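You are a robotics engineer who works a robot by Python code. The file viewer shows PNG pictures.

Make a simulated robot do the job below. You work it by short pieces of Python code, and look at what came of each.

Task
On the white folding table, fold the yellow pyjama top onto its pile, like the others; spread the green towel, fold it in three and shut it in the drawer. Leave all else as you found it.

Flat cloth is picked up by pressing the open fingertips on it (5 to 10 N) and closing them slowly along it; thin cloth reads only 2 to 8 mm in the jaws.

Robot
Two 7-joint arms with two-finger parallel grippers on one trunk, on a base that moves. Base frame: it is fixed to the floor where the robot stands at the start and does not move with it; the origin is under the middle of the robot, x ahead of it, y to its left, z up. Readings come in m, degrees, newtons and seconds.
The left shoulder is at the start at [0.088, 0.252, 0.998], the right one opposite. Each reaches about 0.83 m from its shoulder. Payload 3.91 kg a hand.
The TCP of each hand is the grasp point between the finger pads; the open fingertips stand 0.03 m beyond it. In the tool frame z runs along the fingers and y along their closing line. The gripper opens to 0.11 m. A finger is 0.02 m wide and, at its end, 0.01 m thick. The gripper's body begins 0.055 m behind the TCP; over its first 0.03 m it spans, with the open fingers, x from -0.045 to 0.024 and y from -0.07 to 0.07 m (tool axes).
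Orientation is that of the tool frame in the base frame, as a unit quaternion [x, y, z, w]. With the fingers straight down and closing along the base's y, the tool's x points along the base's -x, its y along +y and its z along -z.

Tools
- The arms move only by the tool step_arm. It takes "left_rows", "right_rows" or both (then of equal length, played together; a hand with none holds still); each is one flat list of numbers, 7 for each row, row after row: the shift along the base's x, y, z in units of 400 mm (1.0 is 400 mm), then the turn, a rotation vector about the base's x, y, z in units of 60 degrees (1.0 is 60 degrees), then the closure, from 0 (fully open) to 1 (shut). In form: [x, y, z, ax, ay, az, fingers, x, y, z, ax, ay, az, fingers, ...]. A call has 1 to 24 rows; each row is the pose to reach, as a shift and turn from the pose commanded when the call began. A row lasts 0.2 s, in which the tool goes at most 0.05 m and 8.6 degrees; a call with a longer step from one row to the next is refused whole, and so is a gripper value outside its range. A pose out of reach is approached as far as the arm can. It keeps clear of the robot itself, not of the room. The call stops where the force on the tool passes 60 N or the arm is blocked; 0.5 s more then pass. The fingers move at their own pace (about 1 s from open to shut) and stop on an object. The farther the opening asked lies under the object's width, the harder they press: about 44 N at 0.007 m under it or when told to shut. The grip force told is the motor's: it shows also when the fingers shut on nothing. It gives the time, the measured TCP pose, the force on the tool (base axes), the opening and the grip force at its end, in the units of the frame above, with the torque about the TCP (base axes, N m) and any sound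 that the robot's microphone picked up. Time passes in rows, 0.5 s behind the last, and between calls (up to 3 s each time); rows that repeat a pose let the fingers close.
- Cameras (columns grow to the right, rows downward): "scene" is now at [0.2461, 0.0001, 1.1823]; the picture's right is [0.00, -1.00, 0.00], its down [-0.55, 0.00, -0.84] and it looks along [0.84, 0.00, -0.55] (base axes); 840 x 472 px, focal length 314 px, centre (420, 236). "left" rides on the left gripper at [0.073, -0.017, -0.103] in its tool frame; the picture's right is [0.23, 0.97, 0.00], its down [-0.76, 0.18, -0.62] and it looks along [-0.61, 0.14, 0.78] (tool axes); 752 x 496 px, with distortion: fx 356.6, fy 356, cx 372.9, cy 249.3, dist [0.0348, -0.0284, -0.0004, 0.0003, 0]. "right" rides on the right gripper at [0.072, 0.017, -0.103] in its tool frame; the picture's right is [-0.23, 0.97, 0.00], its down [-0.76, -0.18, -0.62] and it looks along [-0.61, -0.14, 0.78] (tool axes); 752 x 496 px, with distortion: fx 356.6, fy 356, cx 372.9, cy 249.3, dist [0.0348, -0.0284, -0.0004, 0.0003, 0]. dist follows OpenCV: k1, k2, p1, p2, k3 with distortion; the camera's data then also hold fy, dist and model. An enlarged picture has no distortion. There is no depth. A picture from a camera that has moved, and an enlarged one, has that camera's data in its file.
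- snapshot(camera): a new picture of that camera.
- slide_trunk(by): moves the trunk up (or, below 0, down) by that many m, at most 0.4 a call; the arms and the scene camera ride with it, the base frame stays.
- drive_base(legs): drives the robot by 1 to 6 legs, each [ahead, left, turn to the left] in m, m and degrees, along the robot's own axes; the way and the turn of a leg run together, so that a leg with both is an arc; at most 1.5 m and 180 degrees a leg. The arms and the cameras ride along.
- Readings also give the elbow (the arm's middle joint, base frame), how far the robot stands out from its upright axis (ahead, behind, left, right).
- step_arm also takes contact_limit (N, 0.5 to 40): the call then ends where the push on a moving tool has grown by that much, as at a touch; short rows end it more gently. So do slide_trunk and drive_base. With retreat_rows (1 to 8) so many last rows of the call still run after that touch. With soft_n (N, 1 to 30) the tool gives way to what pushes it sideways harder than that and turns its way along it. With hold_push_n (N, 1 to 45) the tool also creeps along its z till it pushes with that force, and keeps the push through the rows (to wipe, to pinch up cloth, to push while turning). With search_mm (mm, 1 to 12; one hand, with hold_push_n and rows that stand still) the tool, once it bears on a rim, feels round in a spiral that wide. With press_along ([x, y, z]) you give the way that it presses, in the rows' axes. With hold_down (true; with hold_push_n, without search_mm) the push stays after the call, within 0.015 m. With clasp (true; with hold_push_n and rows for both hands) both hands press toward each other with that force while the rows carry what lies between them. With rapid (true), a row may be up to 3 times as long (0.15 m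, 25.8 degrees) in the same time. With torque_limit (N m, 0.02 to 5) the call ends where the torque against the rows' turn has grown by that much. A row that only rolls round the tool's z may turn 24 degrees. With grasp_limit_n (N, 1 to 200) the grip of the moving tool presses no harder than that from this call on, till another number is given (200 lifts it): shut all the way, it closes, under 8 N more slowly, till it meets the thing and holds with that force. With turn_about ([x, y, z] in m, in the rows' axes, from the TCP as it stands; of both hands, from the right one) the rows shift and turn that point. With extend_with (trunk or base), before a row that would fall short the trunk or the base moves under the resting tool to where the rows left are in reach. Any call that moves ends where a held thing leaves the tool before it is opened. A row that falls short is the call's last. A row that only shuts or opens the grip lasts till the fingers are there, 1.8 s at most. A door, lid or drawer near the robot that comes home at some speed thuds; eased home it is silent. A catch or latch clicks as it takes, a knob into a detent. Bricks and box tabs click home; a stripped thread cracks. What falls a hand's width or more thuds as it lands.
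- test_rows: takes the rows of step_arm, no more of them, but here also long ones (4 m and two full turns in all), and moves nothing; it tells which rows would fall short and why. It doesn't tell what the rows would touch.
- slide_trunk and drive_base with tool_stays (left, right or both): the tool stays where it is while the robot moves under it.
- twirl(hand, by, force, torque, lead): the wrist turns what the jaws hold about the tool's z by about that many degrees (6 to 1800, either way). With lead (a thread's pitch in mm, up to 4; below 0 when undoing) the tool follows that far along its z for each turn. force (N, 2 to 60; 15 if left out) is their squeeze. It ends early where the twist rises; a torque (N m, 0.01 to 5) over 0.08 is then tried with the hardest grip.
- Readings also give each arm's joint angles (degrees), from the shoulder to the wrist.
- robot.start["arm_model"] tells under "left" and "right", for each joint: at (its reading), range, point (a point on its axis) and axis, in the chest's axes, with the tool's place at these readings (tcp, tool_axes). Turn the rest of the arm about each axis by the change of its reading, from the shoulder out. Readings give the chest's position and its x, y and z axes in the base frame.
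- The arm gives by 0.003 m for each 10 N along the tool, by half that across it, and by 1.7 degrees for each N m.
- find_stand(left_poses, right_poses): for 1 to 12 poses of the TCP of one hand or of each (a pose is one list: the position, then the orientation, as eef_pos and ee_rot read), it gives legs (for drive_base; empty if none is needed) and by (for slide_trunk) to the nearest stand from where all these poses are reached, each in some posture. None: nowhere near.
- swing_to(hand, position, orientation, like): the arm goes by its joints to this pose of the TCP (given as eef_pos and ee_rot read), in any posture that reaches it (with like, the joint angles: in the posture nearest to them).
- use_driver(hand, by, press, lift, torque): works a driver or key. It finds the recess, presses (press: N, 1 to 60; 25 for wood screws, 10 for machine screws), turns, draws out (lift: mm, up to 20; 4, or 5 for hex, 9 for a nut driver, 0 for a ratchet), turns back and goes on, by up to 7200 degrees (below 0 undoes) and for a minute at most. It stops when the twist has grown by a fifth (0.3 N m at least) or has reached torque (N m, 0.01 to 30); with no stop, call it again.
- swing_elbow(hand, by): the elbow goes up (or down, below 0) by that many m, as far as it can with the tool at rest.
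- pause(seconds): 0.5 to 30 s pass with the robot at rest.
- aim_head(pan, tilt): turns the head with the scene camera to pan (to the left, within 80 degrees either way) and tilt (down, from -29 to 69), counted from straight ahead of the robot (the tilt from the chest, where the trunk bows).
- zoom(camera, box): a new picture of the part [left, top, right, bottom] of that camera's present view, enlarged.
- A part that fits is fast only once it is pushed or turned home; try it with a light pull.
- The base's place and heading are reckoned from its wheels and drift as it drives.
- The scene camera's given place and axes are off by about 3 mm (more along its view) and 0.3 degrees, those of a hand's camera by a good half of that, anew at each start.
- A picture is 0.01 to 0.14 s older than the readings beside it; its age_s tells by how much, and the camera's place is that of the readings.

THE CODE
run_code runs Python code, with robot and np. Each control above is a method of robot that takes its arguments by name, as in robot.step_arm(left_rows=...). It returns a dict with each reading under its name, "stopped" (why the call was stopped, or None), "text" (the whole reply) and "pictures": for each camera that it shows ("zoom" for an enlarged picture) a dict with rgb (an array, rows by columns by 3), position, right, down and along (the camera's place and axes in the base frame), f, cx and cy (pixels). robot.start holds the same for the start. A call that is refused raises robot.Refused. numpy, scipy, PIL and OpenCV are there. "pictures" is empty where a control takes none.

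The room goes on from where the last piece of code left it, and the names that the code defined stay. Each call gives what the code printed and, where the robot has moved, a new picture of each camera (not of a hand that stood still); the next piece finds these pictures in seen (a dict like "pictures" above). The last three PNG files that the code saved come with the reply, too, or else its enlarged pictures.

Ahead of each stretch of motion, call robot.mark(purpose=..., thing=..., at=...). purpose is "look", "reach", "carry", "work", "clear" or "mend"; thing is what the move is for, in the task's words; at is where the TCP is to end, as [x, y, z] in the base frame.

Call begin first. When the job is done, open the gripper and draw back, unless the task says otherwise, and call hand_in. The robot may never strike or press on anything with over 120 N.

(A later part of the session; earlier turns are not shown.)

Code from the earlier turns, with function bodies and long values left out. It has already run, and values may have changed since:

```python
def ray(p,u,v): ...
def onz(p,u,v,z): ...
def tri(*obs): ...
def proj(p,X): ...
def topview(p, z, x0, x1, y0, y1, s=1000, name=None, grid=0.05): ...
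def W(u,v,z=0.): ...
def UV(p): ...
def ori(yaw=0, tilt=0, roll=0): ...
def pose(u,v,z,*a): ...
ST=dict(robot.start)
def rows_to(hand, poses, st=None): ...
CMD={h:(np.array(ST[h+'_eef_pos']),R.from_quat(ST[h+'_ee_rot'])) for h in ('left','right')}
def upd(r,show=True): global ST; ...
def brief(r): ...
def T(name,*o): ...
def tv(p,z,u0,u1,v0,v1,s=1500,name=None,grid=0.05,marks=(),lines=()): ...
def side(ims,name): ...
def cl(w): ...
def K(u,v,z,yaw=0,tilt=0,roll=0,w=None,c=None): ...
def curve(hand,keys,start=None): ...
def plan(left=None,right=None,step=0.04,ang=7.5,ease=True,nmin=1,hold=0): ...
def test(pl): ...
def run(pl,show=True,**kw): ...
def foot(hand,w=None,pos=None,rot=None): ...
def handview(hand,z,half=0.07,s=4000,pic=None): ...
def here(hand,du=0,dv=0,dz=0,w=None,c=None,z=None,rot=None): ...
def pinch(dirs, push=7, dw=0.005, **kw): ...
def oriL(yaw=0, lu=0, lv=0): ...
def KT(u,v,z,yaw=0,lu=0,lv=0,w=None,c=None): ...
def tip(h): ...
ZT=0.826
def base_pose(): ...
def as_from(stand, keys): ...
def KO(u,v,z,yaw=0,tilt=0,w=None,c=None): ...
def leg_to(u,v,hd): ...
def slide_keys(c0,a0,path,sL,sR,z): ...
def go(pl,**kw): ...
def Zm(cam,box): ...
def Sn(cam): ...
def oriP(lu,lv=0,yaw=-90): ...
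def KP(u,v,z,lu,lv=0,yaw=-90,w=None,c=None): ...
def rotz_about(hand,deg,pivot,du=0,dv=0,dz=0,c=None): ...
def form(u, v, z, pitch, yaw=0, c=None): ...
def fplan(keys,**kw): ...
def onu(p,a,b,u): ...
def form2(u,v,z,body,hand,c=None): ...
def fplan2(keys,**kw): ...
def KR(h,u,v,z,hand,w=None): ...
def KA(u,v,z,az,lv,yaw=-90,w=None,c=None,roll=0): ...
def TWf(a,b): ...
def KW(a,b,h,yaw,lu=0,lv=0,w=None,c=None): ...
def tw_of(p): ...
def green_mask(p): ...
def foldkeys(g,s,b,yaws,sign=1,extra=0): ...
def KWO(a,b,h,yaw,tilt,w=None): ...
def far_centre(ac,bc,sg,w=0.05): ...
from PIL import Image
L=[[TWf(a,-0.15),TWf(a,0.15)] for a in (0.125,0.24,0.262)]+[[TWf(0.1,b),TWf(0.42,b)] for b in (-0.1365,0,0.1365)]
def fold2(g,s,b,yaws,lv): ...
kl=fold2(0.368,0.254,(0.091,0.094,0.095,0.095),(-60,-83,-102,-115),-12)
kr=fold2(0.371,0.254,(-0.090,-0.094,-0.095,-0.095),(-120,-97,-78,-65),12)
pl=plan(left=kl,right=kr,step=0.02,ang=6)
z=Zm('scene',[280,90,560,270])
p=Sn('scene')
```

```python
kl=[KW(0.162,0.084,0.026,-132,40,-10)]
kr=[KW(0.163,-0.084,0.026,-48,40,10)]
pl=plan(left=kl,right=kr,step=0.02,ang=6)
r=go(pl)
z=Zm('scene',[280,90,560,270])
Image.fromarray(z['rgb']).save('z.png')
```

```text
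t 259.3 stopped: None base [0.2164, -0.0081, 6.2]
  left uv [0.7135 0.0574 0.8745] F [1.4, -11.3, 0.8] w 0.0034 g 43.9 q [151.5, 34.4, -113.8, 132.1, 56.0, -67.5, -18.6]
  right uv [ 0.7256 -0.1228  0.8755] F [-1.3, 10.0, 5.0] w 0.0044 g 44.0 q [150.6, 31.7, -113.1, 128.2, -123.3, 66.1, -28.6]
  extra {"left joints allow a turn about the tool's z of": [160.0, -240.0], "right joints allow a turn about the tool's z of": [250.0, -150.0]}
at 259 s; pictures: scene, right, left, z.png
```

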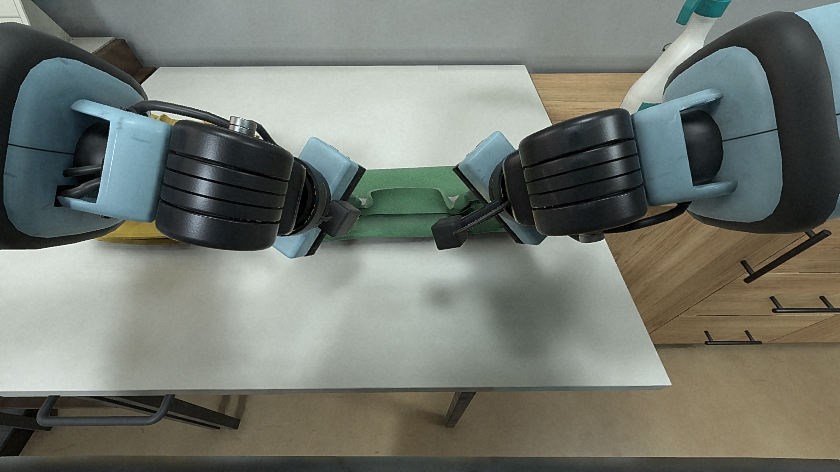

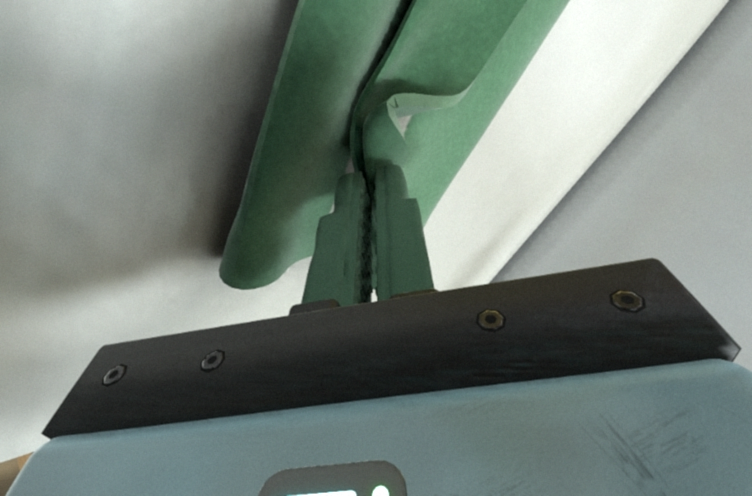

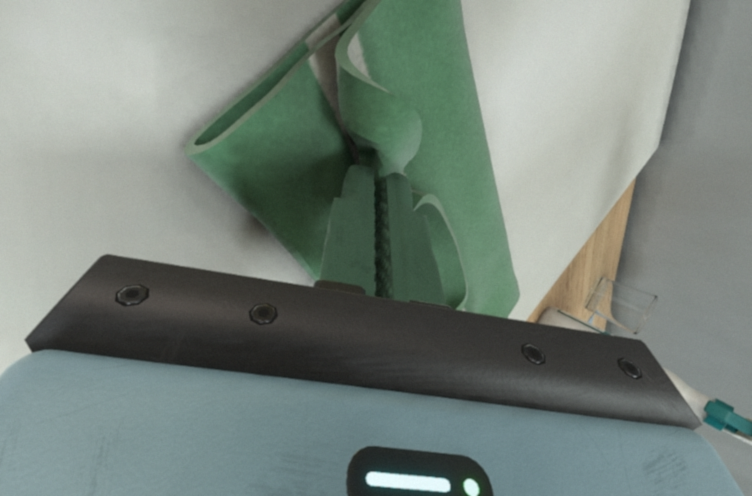

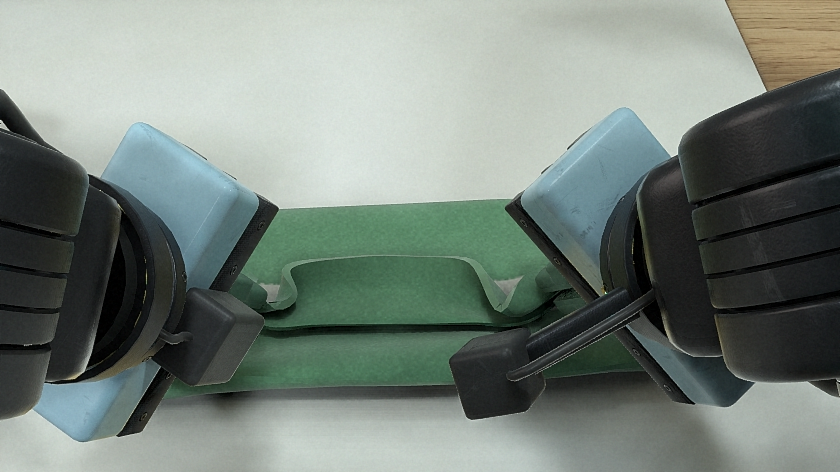

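```python
kl=[KW(0.160,0.085,0.029,-132,40,-10,w=0.016),KW(0.154,0.090,0.036,-130,39,-10,w=0.026),KW(0.135,0.100,0.066,-120,30,-12,w=0.03),KW(0.165,0.095,0.085,-92,6,-16,w=0.06)]
kr=[KW(0.161,-0.085,0.029,-48,40,10,w=0.016),KW(0.155,-0.090,0.036,-50,39,10,w=0.026),KW(0.135,-0.100,0.066,-60,30,12,w=0.03),KW(0.165,-0.095,0.085,-88,6,16,w=0.06)]
pl=plan(left=kl,right=kr,step=0.02,ang=7)
for h in pl: pl[h]=[here(h,w=0.012)]+pl[h]
robot.mark(purpose='clear',thing='green towel',at=[float(x) for x in kl[-1][0]])
r=go(pl)
z=Zm('scene',[280,90,560,270])
Image.fromarray(z['rgb']).save('z.png')
p=Sn('scene')
tv(p,ZT+0.012,0.62,0.92,-0.24,0.16,2200,'t.png',lines=L)
```

```text
t 263.9 stopped: None base [0.2164, -0.0081, 6.2]
  left uv [0.7317 0.0735 0.9386] F [-0.2, -0.8, 0.5] w 0.0606 g 0.0 q [148.5, 37.9, -98.6, 105.0, 110.0, -74.7, -21.9]
  right uv [ 0.7457 -0.1387  0.937 ] F [0.3, -0.4, 0.4] w 0.0606 g 0.0 q [146.5, 34.1, -97.4, 99.9, -70.2, 75.6, -32.9]
  extra {"left joints allow a turn about the tool's z of": [150.0, -200.0], "right joints allow a turn about the tool's z of": [210.0, -140.0]}
at 264 s; pictures: scene, right, left, z.png, t.png
```

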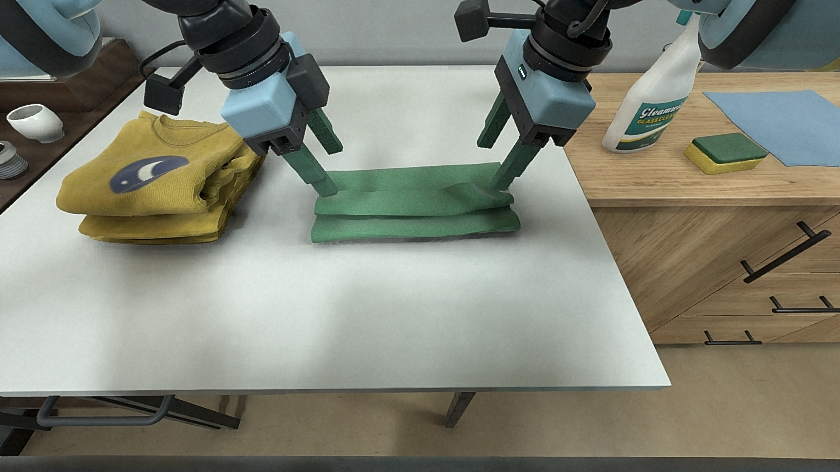

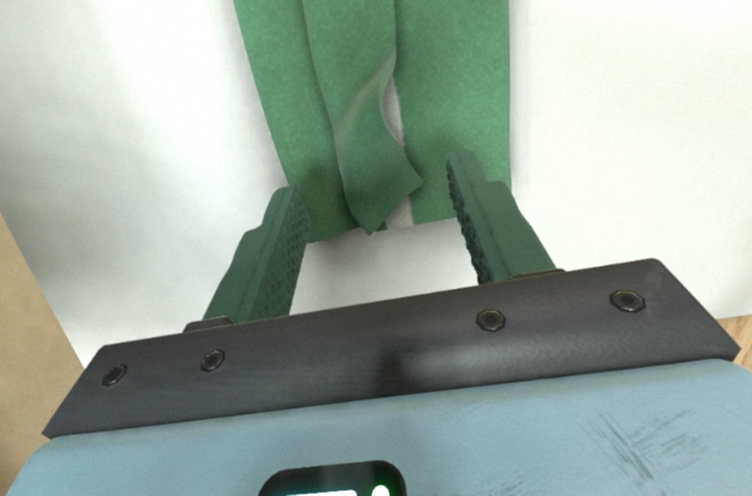

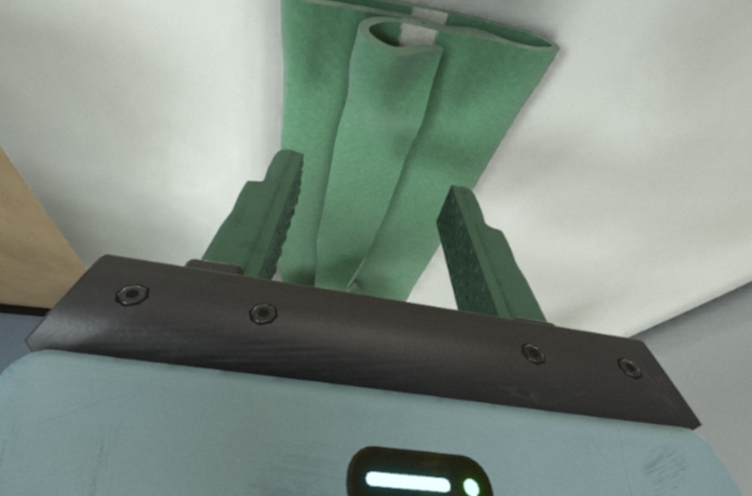

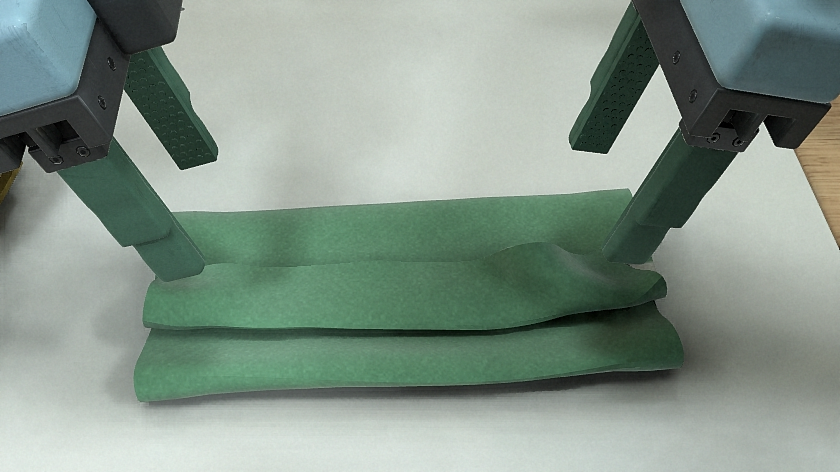

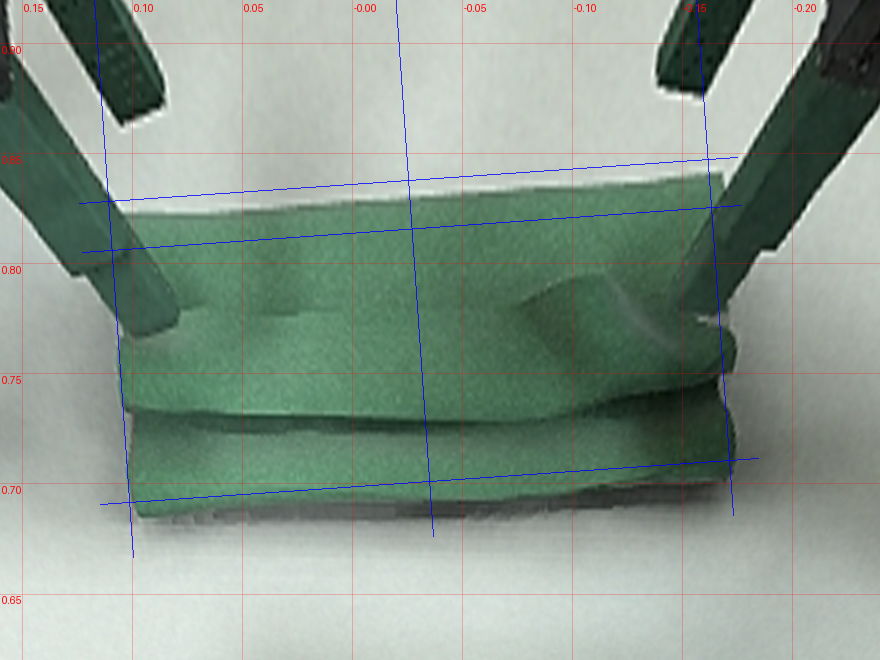

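```python
path=[(0.215,0.045,0.004),(0.221,0.021,0.0),(0.205,0.0140,0.0),(0.180,0.0145,0.0),(0.155,0.021,0.0),(0.128,0.028,0.0),(0.105,0.042,0.0),(0.125,0.075,0.03)]
kl=[KW(a,0.072,h,-90,0,-9,w=w) for a,h,w in path]
kr=[KW(a,-0.072,h,-90,0,9,w=w) for a,h,w in path]
pl=plan(left=kl,right=kr,step=0.016,ang=6)
robot.mark(purpose='mend',thing='green towel',at=[float(x) for x in kl[-2][0]])
r=go(pl)
z=Zm('scene',[280,90,560,270])
Image.fromarray(z['rgb']).save('z.png')
p=Sn('scene')
tv(p,ZT+0.012,0.62,0.92,-0.24,0.16,2200,'t.png',lines=L)
```

```text
t 267.9 stopped: None base [0.2165, -0.0081, 6.2]
  left uv [0.6956 0.0414 0.9298] F [-0.2, -0.4, -0.1] w 0.0299 g 0.1 q [150.1, 30.7, -99.9, 106.0, 113.3, -78.7, -12.4]
  right uv [ 0.7063 -0.112   0.9303] F [0.0, -0.4, 0.3] w 0.0304 g 0.1 q [148.9, 28.4, -99.1, 102.1, -66.7, 79.5, -23.2]
  extra {"left joints allow a turn about the tool's z of": [160.0, -190.0], "right joints allow a turn about the tool's z of": [200.0, -150.0]}
at 268 s; pictures: scene, right, left, z.png, t.png
```

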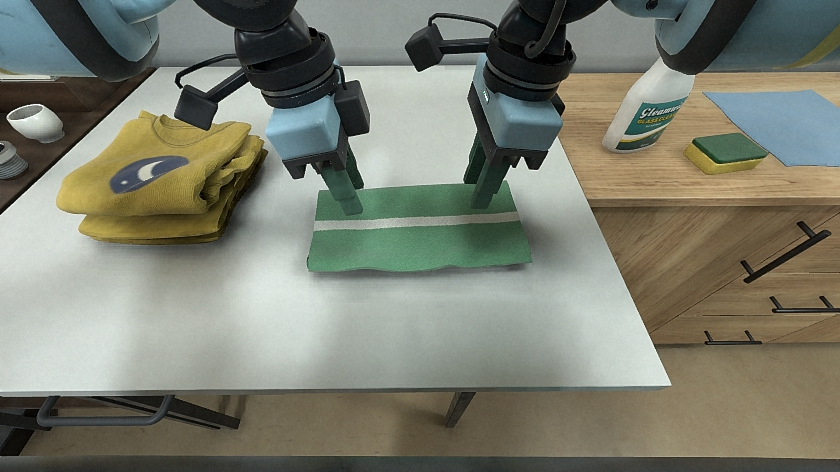

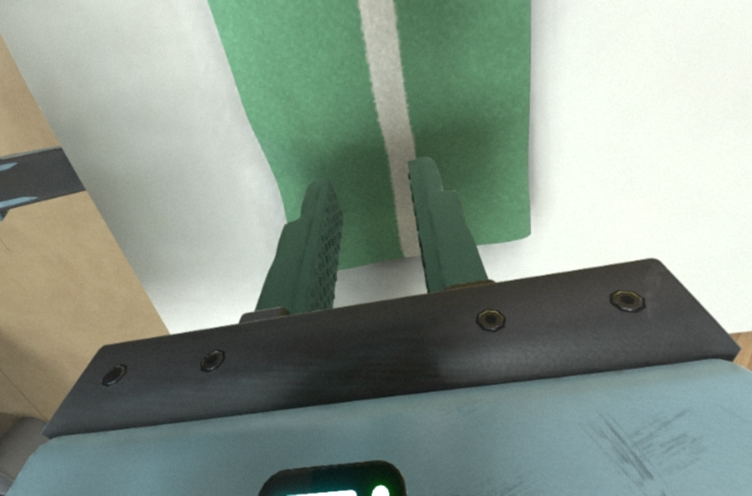

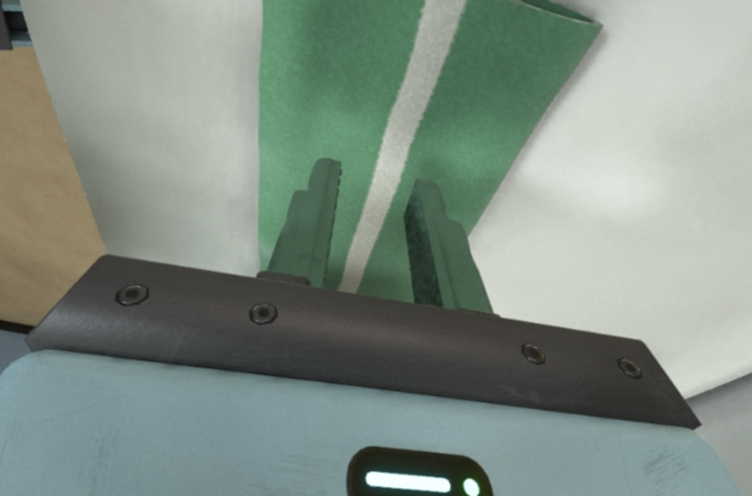

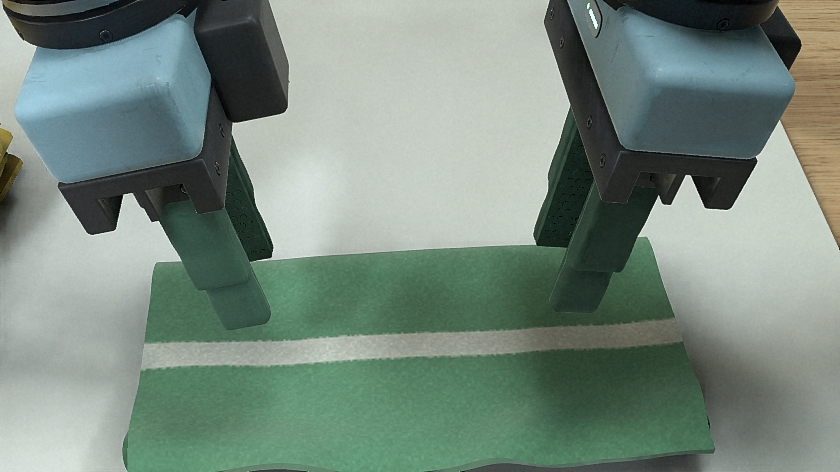

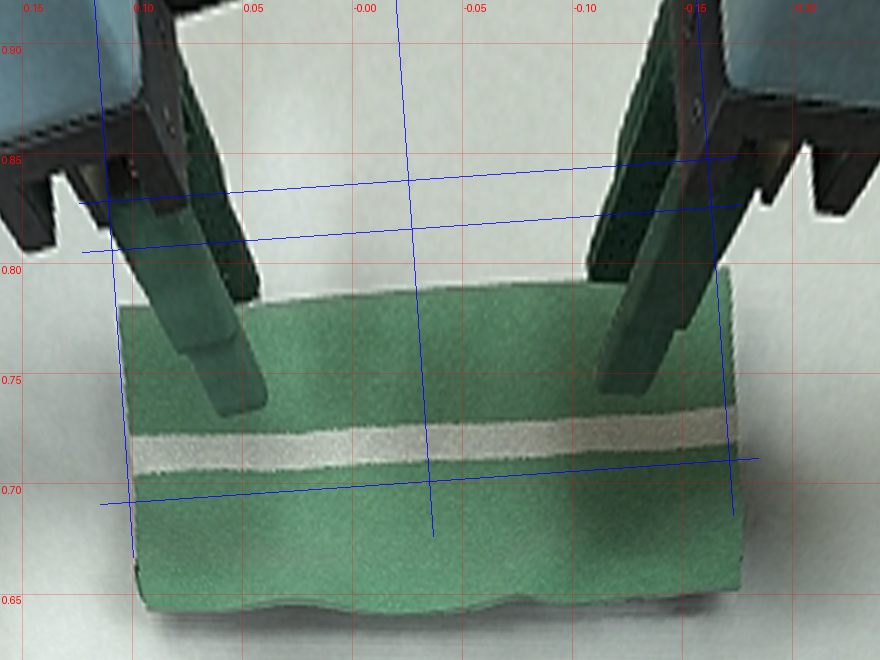

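```python
z=Zm('scene',[290,170,550,300])
Image.fromarray(z['rgb']).save('z.png')
a=Zm('scene',[295,220,385,290]);b=Zm('scene',[470,215,560,285])
side([Image.fromarray(a['rgb']),Image.fromarray(b['rgb'])],'c.png')
a=Zm('left',[420,0,660,120]);b=Zm('right',[280,180,560,330])
side([Image.fromarray(a['rgb']),Image.fromarray(b['rgb'])],'d.png')
print(ST.keys())
print({k:v for k,v in ST.items() if 'stand' in k or 'elbow' in k or 'chest' in k})
```

```text
dict_keys(['stopped', 'text', 'time', 'left_eef_pos', 'left_ee_rot', 'left_wrist_force', 'left_ft_torque', 'left_gripper_width', 'left_grasp_force', 'left_joint angles', 'left_elbow', 'right_eef_pos', 'right_ee_rot', 'right_wrist_force', 'right_ft_torque', 'right_gripper_width', 'right_grasp_force', 'right_joint angles', 'right_elbow', 'trunk travel left (down, up)', 'robot x, y, heading', 'stands out', 'chest position', 'chest axes', 'head pan, tilt', 'pictures', 'arm_model', 'cut short', "left joints allow a turn about the tool's z of", "right joints allow a turn about the tool's z of", 'left_mean force', 'right_mean force', 'left hand out of reach, approached as far as the arm can', 'right hand out of reach, approached as far as the arm can', 'stopped in row 16 (right hand)'])
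{'left_elbow': [0.536, 0.4229, 1.1219], 'right_elbow': [0.6249, -0.353, 1.118], 'stands out': [0.55, 0.32, 0.46, 0.45], 'chest position': [0.2865, -0.0016, 1.0131], 'chest axes': [[0.8081, 0.0849, -0.5828], [-0.1044, 0.9945, 0.0], [0.5797, 0.0609, 0.8126]]}
at 268 s; pictures: z.png, c.png, d.png
```

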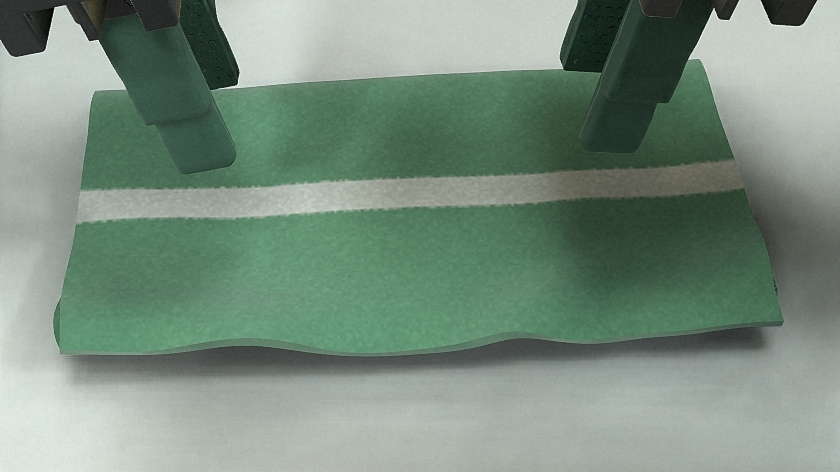

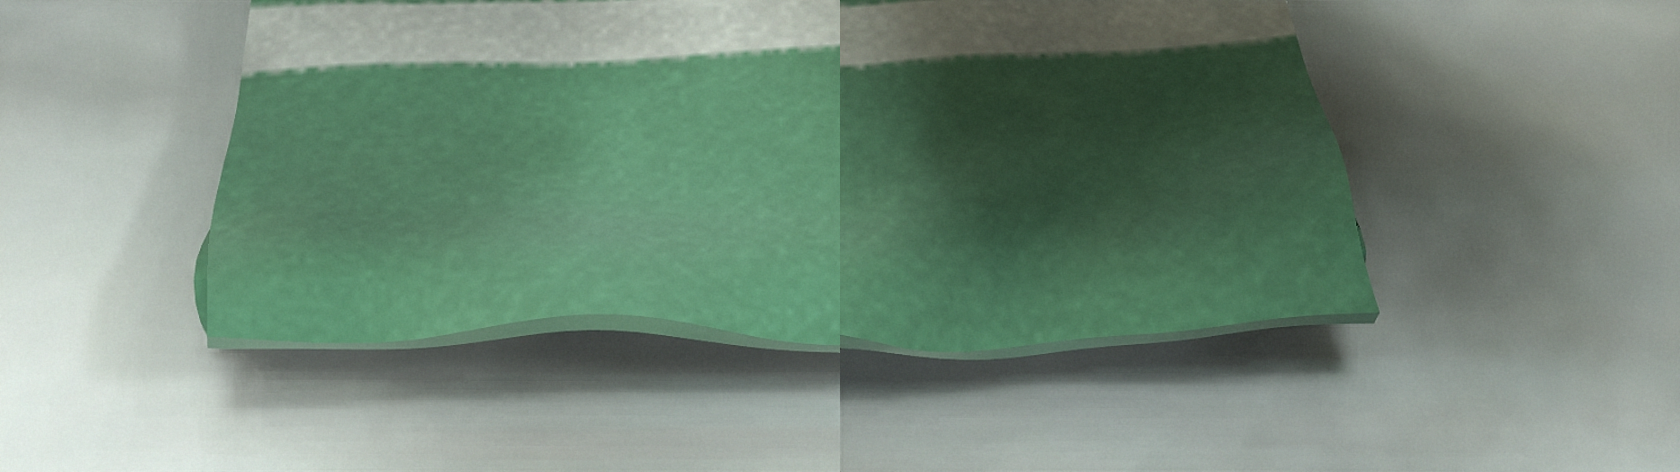

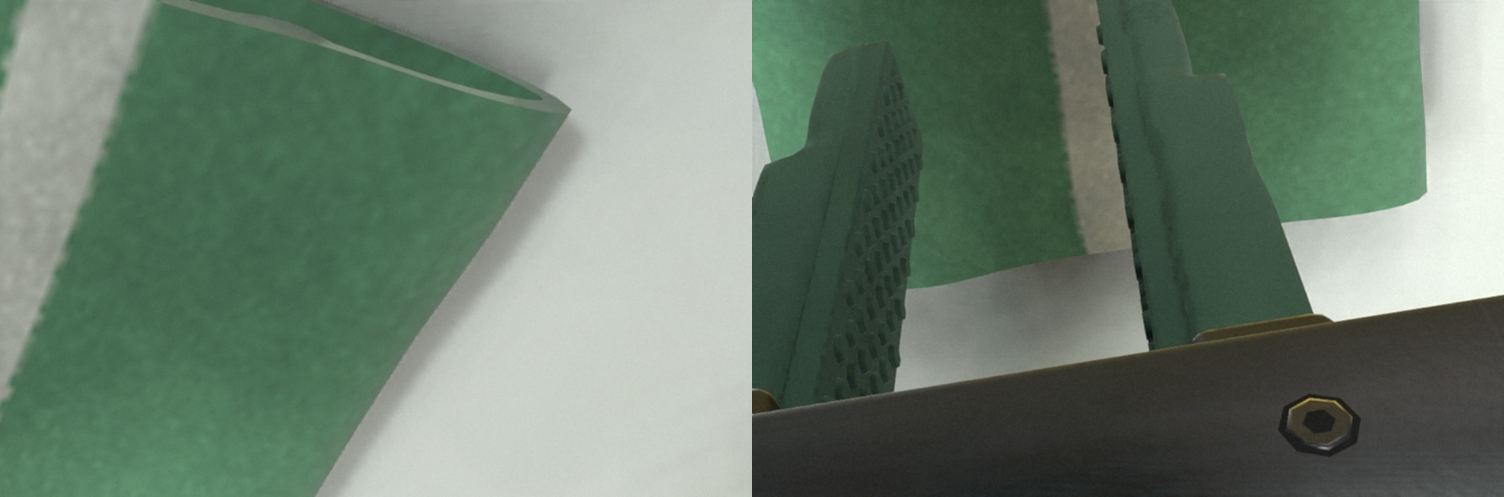

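```python
PC=np.array([0.737,-0.037]); PA=2.8   # press centre, pack angle
def presskeys(c,ang,h,w=0.06):
    d=np.array([-np.sin(np.radians(ang)),np.cos(np.radians(ang))])*0.078
    return KT(*(c+d),ZT+h,-90+ang,0,-9,w=w),KT(*(c-d),ZT+h,-90+ang,0,9,w=w)
k0=presskeys(PC+[-0.004,0],PA,0.045);k1=presskeys(PC,PA,0.018)
PE=np.array([0.565,-0.105])
k2=presskeys(PE,0,0.012)
pl=plan(left=[k0[0],k1[0],k2[0]],right=[k0[1],k1[1],k2[1]],step=0.02)
print(test(pl))
print(ST['trunk travel left (down, up)'])
for st in [(-0.25,-0.105,0),(-0.2,-0.105,0),(-0.15,-0.105,0)]:
    for lean in (65,75):
        for az in (0,15,30):
            kl=as_from(st,[KP(0.505,-0.025,0.832,lean,-az,w=0.085)]);kr=as_from(st,[KP(0.505,-0.185,0.832,lean,az,w=0.085)])
            print(st,lean,az,test(plan(left=kl,right=kr))[1][:150])
```

```text
(20, 'every row is in reach')
[-0.26, 0.254]
(-0.25, -0.105, 0) 65 0 every row is in reach
(-0.25, -0.105, 0) 65 15 every row is in reach
(-0.25, -0.105, 0) 65 30 every row is in reach
(-0.25, -0.105, 0) 75 0 every row is in reach
(-0.25, -0.105, 0) 75 15 right hand would fall short: row 11, 12 (row 11: joint 5 at its end (1 is at the shoulder); short by 0.016 m and 5.0 degrees; another posture of the a
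(-0.25, -0.105, 0) 75 30 every row is in reach
(-0.2, -0.105, 0) 65 0 every row is in reach
(-0.2, -0.105, 0) 65 15 every row is in reach
(-0.2, -0.105, 0) 65 30 every row is in reach
(-0.2, -0.105, 0) 75 0 every row is in reach
(-0.2, -0.105, 0) 75 15 right hand would fall short: row 11, 12 (row 11: joint 5 at its end (1 is at the shoulder); short by 0.016 m and 6.0 degrees; another posture of the a
(-0.2, -0.105, 0) 75 30 every row is in reach
(-0.15, -0.105, 0) 65 0 every row is in reach
(-0.15, -0.105, 0) 65 15 every row is in reach
(-0.15, -0.105, 0) 65 30 every row is in reach
(-0.15, -0.105, 0) 75 0 every row is in reach
(-0.15, -0.105, 0) 75 15 right hand would fall short: row 11, 12 (row 11: joint 5 at its end (1 is at the shoulder); short by 0.014 m and 7.0 degrees; another posture of the a
(-0.15, -0.105, 0) 75 30 every row is in reach
at 268 s; pictures: scene
```

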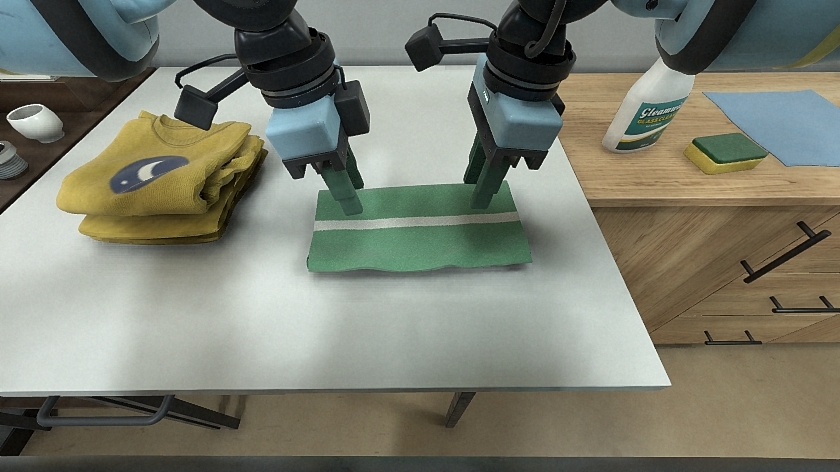

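```python
k1=presskeys(PC,PA,0.0135)
ka=presskeys(PC+[-0.012,0],PA,0.058,w=0.055)
robot.mark(purpose='reach',thing='green towel',at=[float(x) for x in k1[0][0]])
r=go(plan(left=[ka[0],k1[0]],right=[ka[1],k1[1]],step=0.02),show=True)
k2=presskeys(PE,0,0.0135)
pl=plan(left=[k2[0]],right=[k2[1]],step=0.018)
for h in pl:
    z0=CMD[h][0][2]
    pl[h]=[here(h)]*3+pl[h]
robot.mark(purpose='carry',thing='green towel',at=[float(x) for x in k2[0][0]])
r=go(pl,hold_push_n=3.5)
print(tip('left'),tip('right'))
p=Sn('scene')
tv(p,ZT+0.012,0.42,0.70,-0.32,0.10,2200,'t.png')
```

```text
t 269.5 stopped: None base [0.2165, -0.0081, 6.2]
  left uv [0.7336 0.0454 0.869 ] F [-0.1, -0.7, 0.6] w 0.059 g 0.1 q [143.2, 29.3, -103.3, 100.4, 107.6, -74.7, -18.8]
  right uv [ 0.7408 -0.1194  0.8697] F [0.1, -1.0, 1.3] w 0.0595 g 0.0 q [143.0, 27.4, -103.3, 97.5, -71.8, 74.8, -26.9]
  extra {"left joints allow a turn about the tool's z of": [150.0, -210.0], "right joints allow a turn about the tool's z of": [220.0, -140.0]}
t 273.0 stopped: None base [0.2165, -0.008, 6.2]
  left uv [ 0.5645 -0.0221  0.8644] F [0.5, -0.6, 1.6] w 0.059 g 0.1 q [145.5, 21.7, -98.2, 127.5, 102.0, -69.6, 14.4]
  right uv [ 0.5655 -0.1864  0.8638] F [1.8, 0.7, 6.0] w 0.0595 g 0.2 q [147.7, 48.6, -102.1, 139.2, -77.1, 73.2, -2.1]
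  extra {"left joints allow a turn about the tool's z of": [190.0, -170.0], "right joints allow a turn about the tool's z of": [180.0, -170.0]}
[ 0.5646 -0.0269  0.8348] [ 0.5658 -0.1817  0.8342]
at 273 s; pictures: scene, right, left, t.png
```

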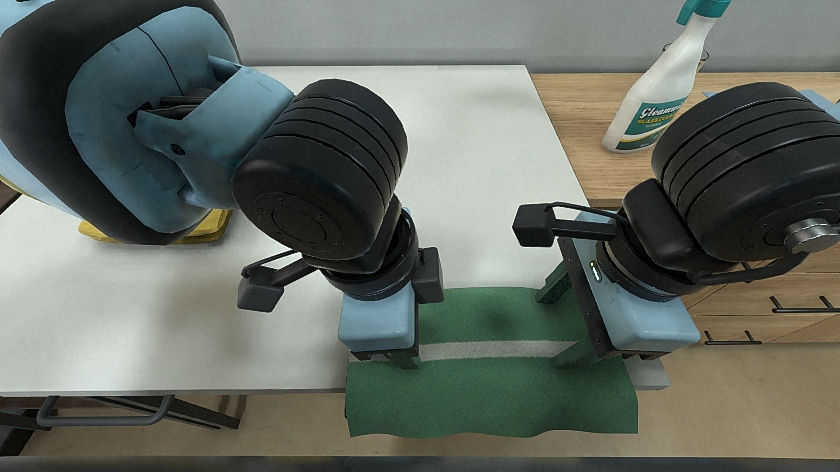

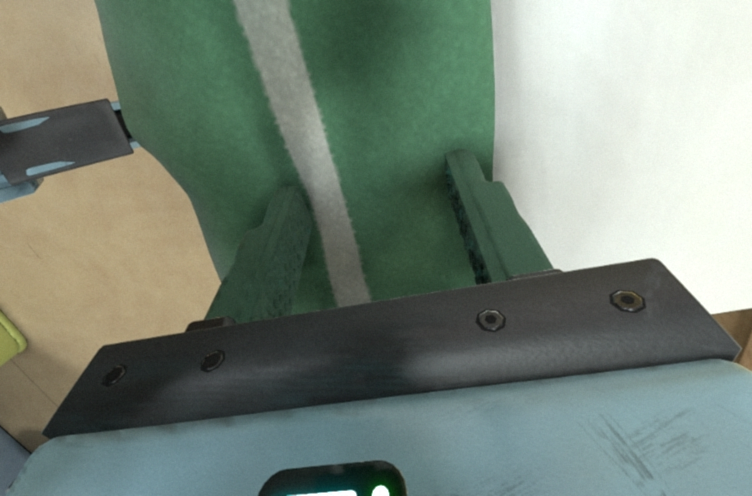

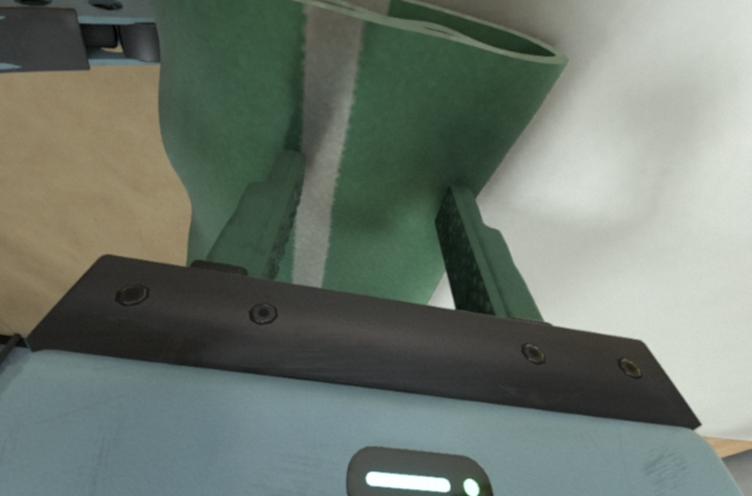

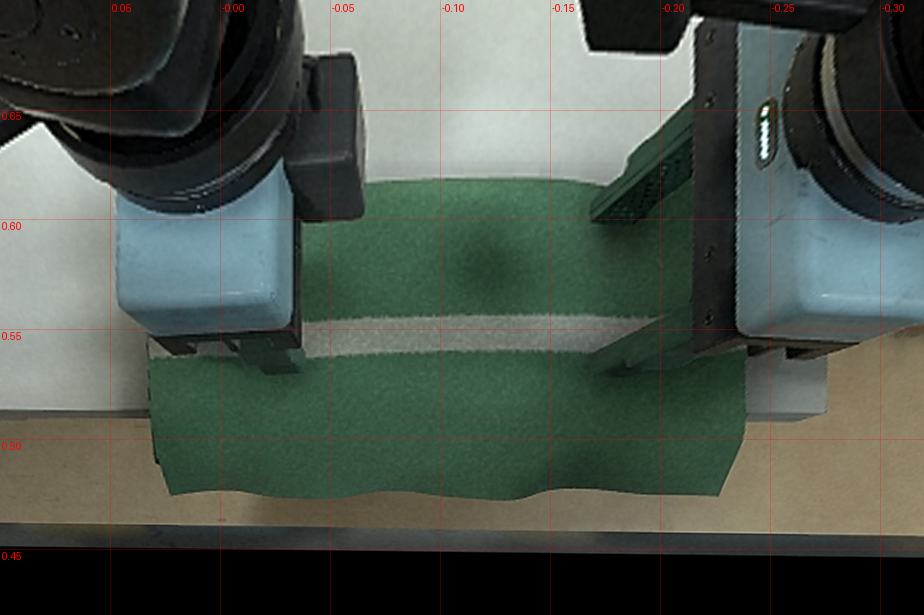

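```python
pr=Sn('right');pl_=Sn('left');ps=Sn('scene')
for (x,y) in [(22,345),(2,315),(2,360),(20,470),(2,440)]:
    print((x,y),[UV(onz(pr,x,y,z)).round(2) for z in (0,0.1,0.3)])
a=Zm('right',[0,250,200,496]);b=Zm('scene',[0,360,260,472])
Image.fromarray(a['rgb']).save('a.png');Image.fromarray(b['rgb']).save('b.png')
HB1=b
s0=robot.start['pictures']['scene']
Image.fromarray(s0['rgb']).resize((1680,944)).save('s0.png')
```

```text
(22, 345) [array([-0.99, -0.79,  0.  ]), array([-0.83, -0.72,  0.1 ]), array([-0.51, -0.59,  0.3 ])]
(2, 315) [array([-0.96, -0.65, -0.  ]), array([-0.8 , -0.59,  0.1 ]), array([-0.48, -0.49,  0.3 ])]
(2, 360) [array([-1.14, -0.85,  0.  ]), array([-0.96, -0.77,  0.1 ]), array([-0.61, -0.63,  0.3 ])]
(20, 470) [array([-1.67, -1.56,  0.  ]), array([-1.44, -1.41,  0.1 ]), array([-0.98, -1.12,  0.3 ])]
(2, 440) [array([-1.56, -1.32,  0.  ]), array([-1.34, -1.19,  0.1 ]), array([-0.9 , -0.95,  0.3 ])]
at 273 s; pictures: a.png, b.png, s0.png
```

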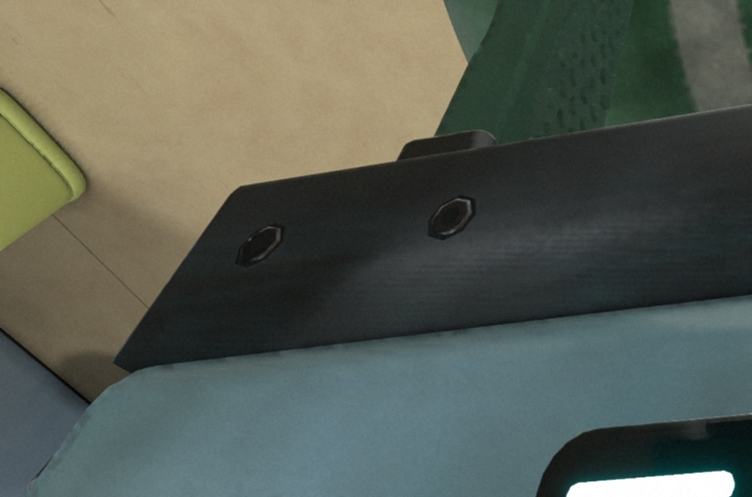

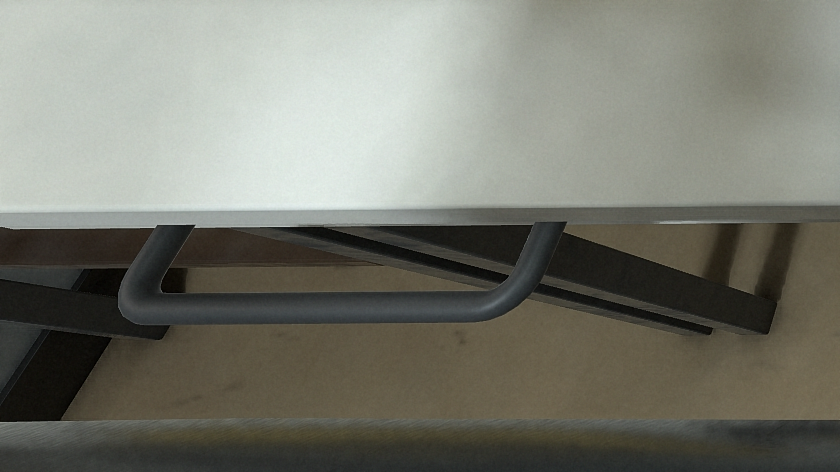

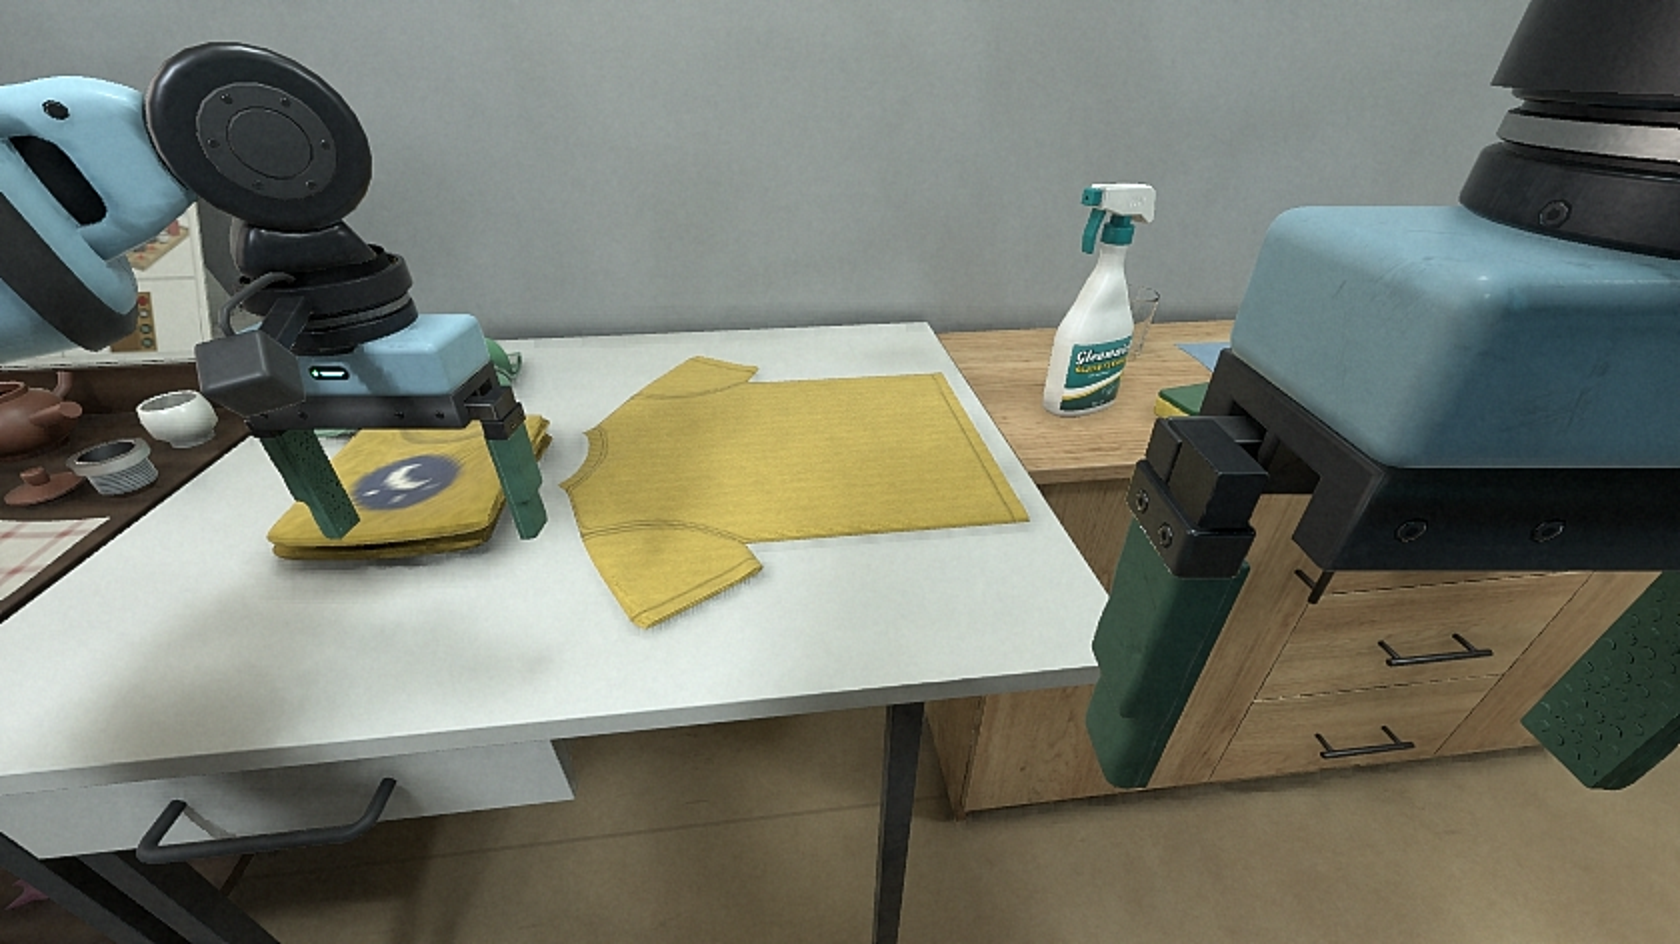

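```python
PR0=pr
kl=[KT(0.565,-0.025,0.865,-90,0,-9,w=0.06),KT(0.575,0.03,0.93,-90,0,-18,w=0.06)]
kr=[KT(0.566,-0.184,0.865,-90,0,9,w=0.06),KT(0.555,-0.20,0.925,-90,-20,12,w=0.07)]
pl=plan(left=kl,right=kr,step=0.03)
robot.mark(purpose='clear',thing='green towel',at=[float(x) for x in kr[-1][0]])
r=go(pl)
PR1=Sn('right')
```

```text
t 275.1 stopped: None base [0.2164, -0.0081, 6.2]
  left uv [0.5757 0.0387 0.9587] F [0.0, -1.1, 0.0] w 0.059 g 0.0 q [149.2, 39.9, -86.6, 129.6, 115.4, -74.6, 1.5]
  right uv [ 0.5645 -0.2072  0.9507] F [0.2, -0.7, 0.5] w 0.0684 g 0.1 q [150.2, 50.7, -94.8, 123.4, -46.2, 88.0, -17.6]
  extra {"left joints allow a turn about the tool's z of": [180.0, -180.0], "right joints allow a turn about the tool's z of": [200.0, -170.0]}
at 275 s; pictures: scene, right, left
```

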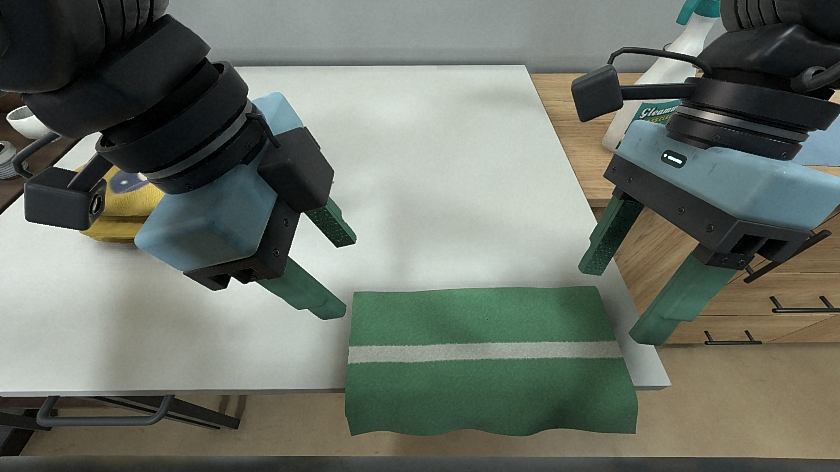

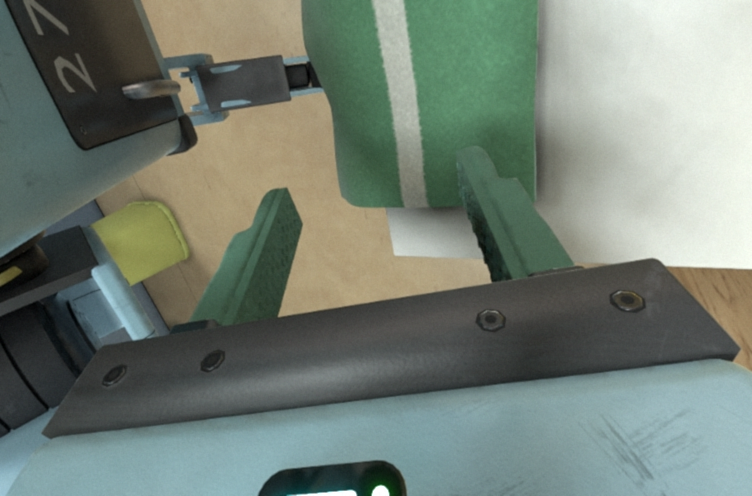

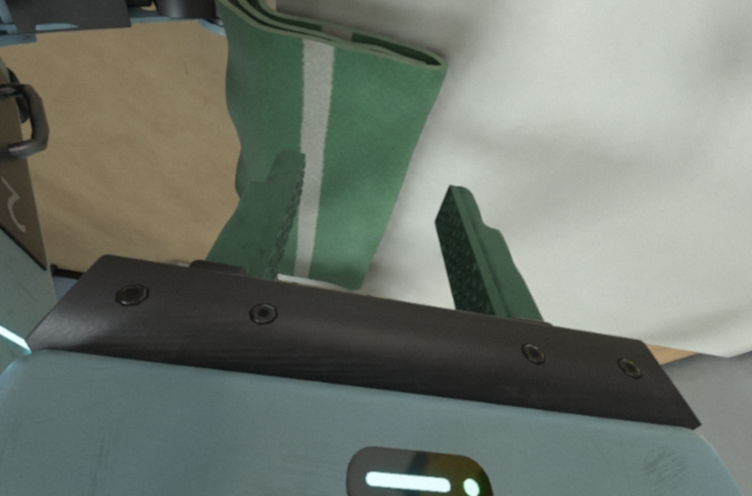

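```python
a=Zm('right',[60,160,240,340]);Image.fromarray(a['rgb']).save('a.png');ZB=a
T('bin corner',(PR0,22,347),(PR1,187,256))
for (x,y) in [(187,256),(165,205),(130,203),(92,226),(130,283),(100,203),(140,285),(170,335)]:
    print((x,y),[UV(onz(PR1,x,y,z)).round(2) for z in (0,0.1,0.3)])
b=Zm('left',[200,0,470,130]);Image.fromarray(b['rgb']).save('b.png')
```

```text
bin corner [-0.9243 -0.7703  0.0435] [0.0009, 0.0009]
(187, 256) [array([-0.99, -0.8 ,  0.  ]), array([-0.84, -0.74,  0.1 ]), array([-0.53, -0.61,  0.3 ])]
(165, 205) [array([-0.97, -0.52,  0.  ]), array([-0.82, -0.49,  0.1 ]), array([-0.52, -0.42,  0.3 ])]
(130, 203) [array([-1.22, -0.5 ,  0.  ]), array([-1.04, -0.47,  0.1 ]), array([-0.7 , -0.41,  0.3 ])]
(92, 226) [array([-1.65, -0.62,  0.  ]), array([-1.44, -0.58,  0.1 ]), array([-1.01, -0.49,  0.3 ])]
(130, 283) [array([-1.61, -1.  ,  0.  ]), array([-1.4 , -0.92,  0.1 ]), array([-0.97, -0.76,  0.3 ])]
(100, 203) [array([-1.46, -0.49,  0.  ]), array([-1.26, -0.46,  0.1 ]), array([-0.87, -0.4 ,  0.3 ])]
(140, 285) [array([-1.52, -1.01,  0.  ]), array([-1.32, -0.93,  0.1 ]), array([-0.91, -0.77,  0.3 ])]
(170, 335) [array([-1.5 , -1.39,  0.  ]), array([-1.3 , -1.27,  0.1 ]), array([-0.9 , -1.04,  0.3 ])]
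at 275 s; pictures: a.png, b.png
```

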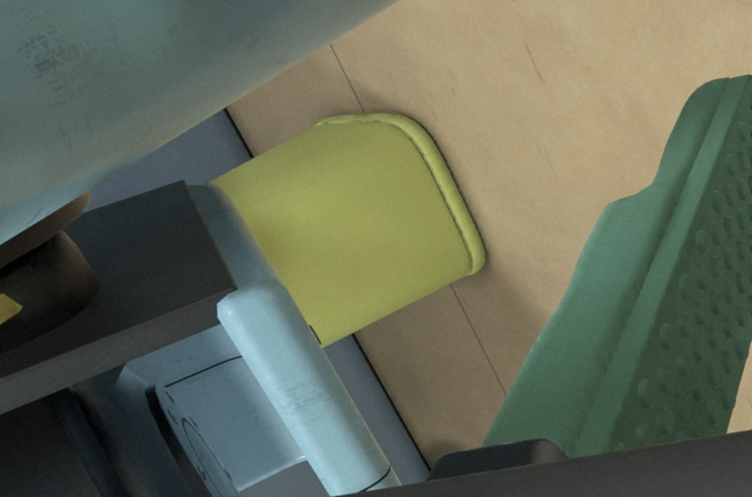

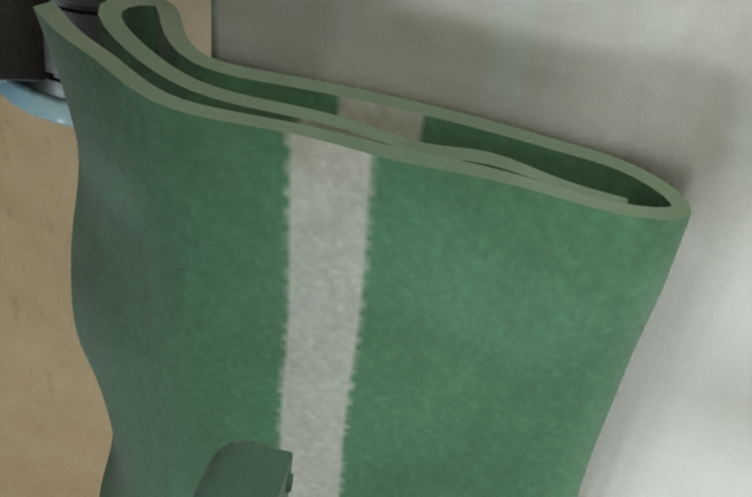

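```python
robot.mark(purpose='reach',thing='drawer',at=[float(x) for x in W(0.47,0.285,0.755)])
r=upd(robot.drive_base(legs=[leg_to(-0.22,-0.10,0)]))
print(UV(base_pose()[0]))
```

```text
t 277.8 stopped: None base [-0.1851, -0.1256, 6.7]
  left uv [ 0.1635 -0.0238  0.9577] F [0.3, -1.0, 0.1] w 0.059 g 0.1 q [149.2, 39.8, -86.7, 129.5, 115.4, -74.6, 1.5]
  right uv [ 0.1554 -0.2689  0.9502] F [0.1, -0.8, 0.7] w 0.0684 g 0.1 q [150.2, 50.6, -94.8, 123.4, -46.3, 87.9, -17.5]
[-0.1985 -0.1031  0.    ]
at 278 s; pictures: scene, right, left
```

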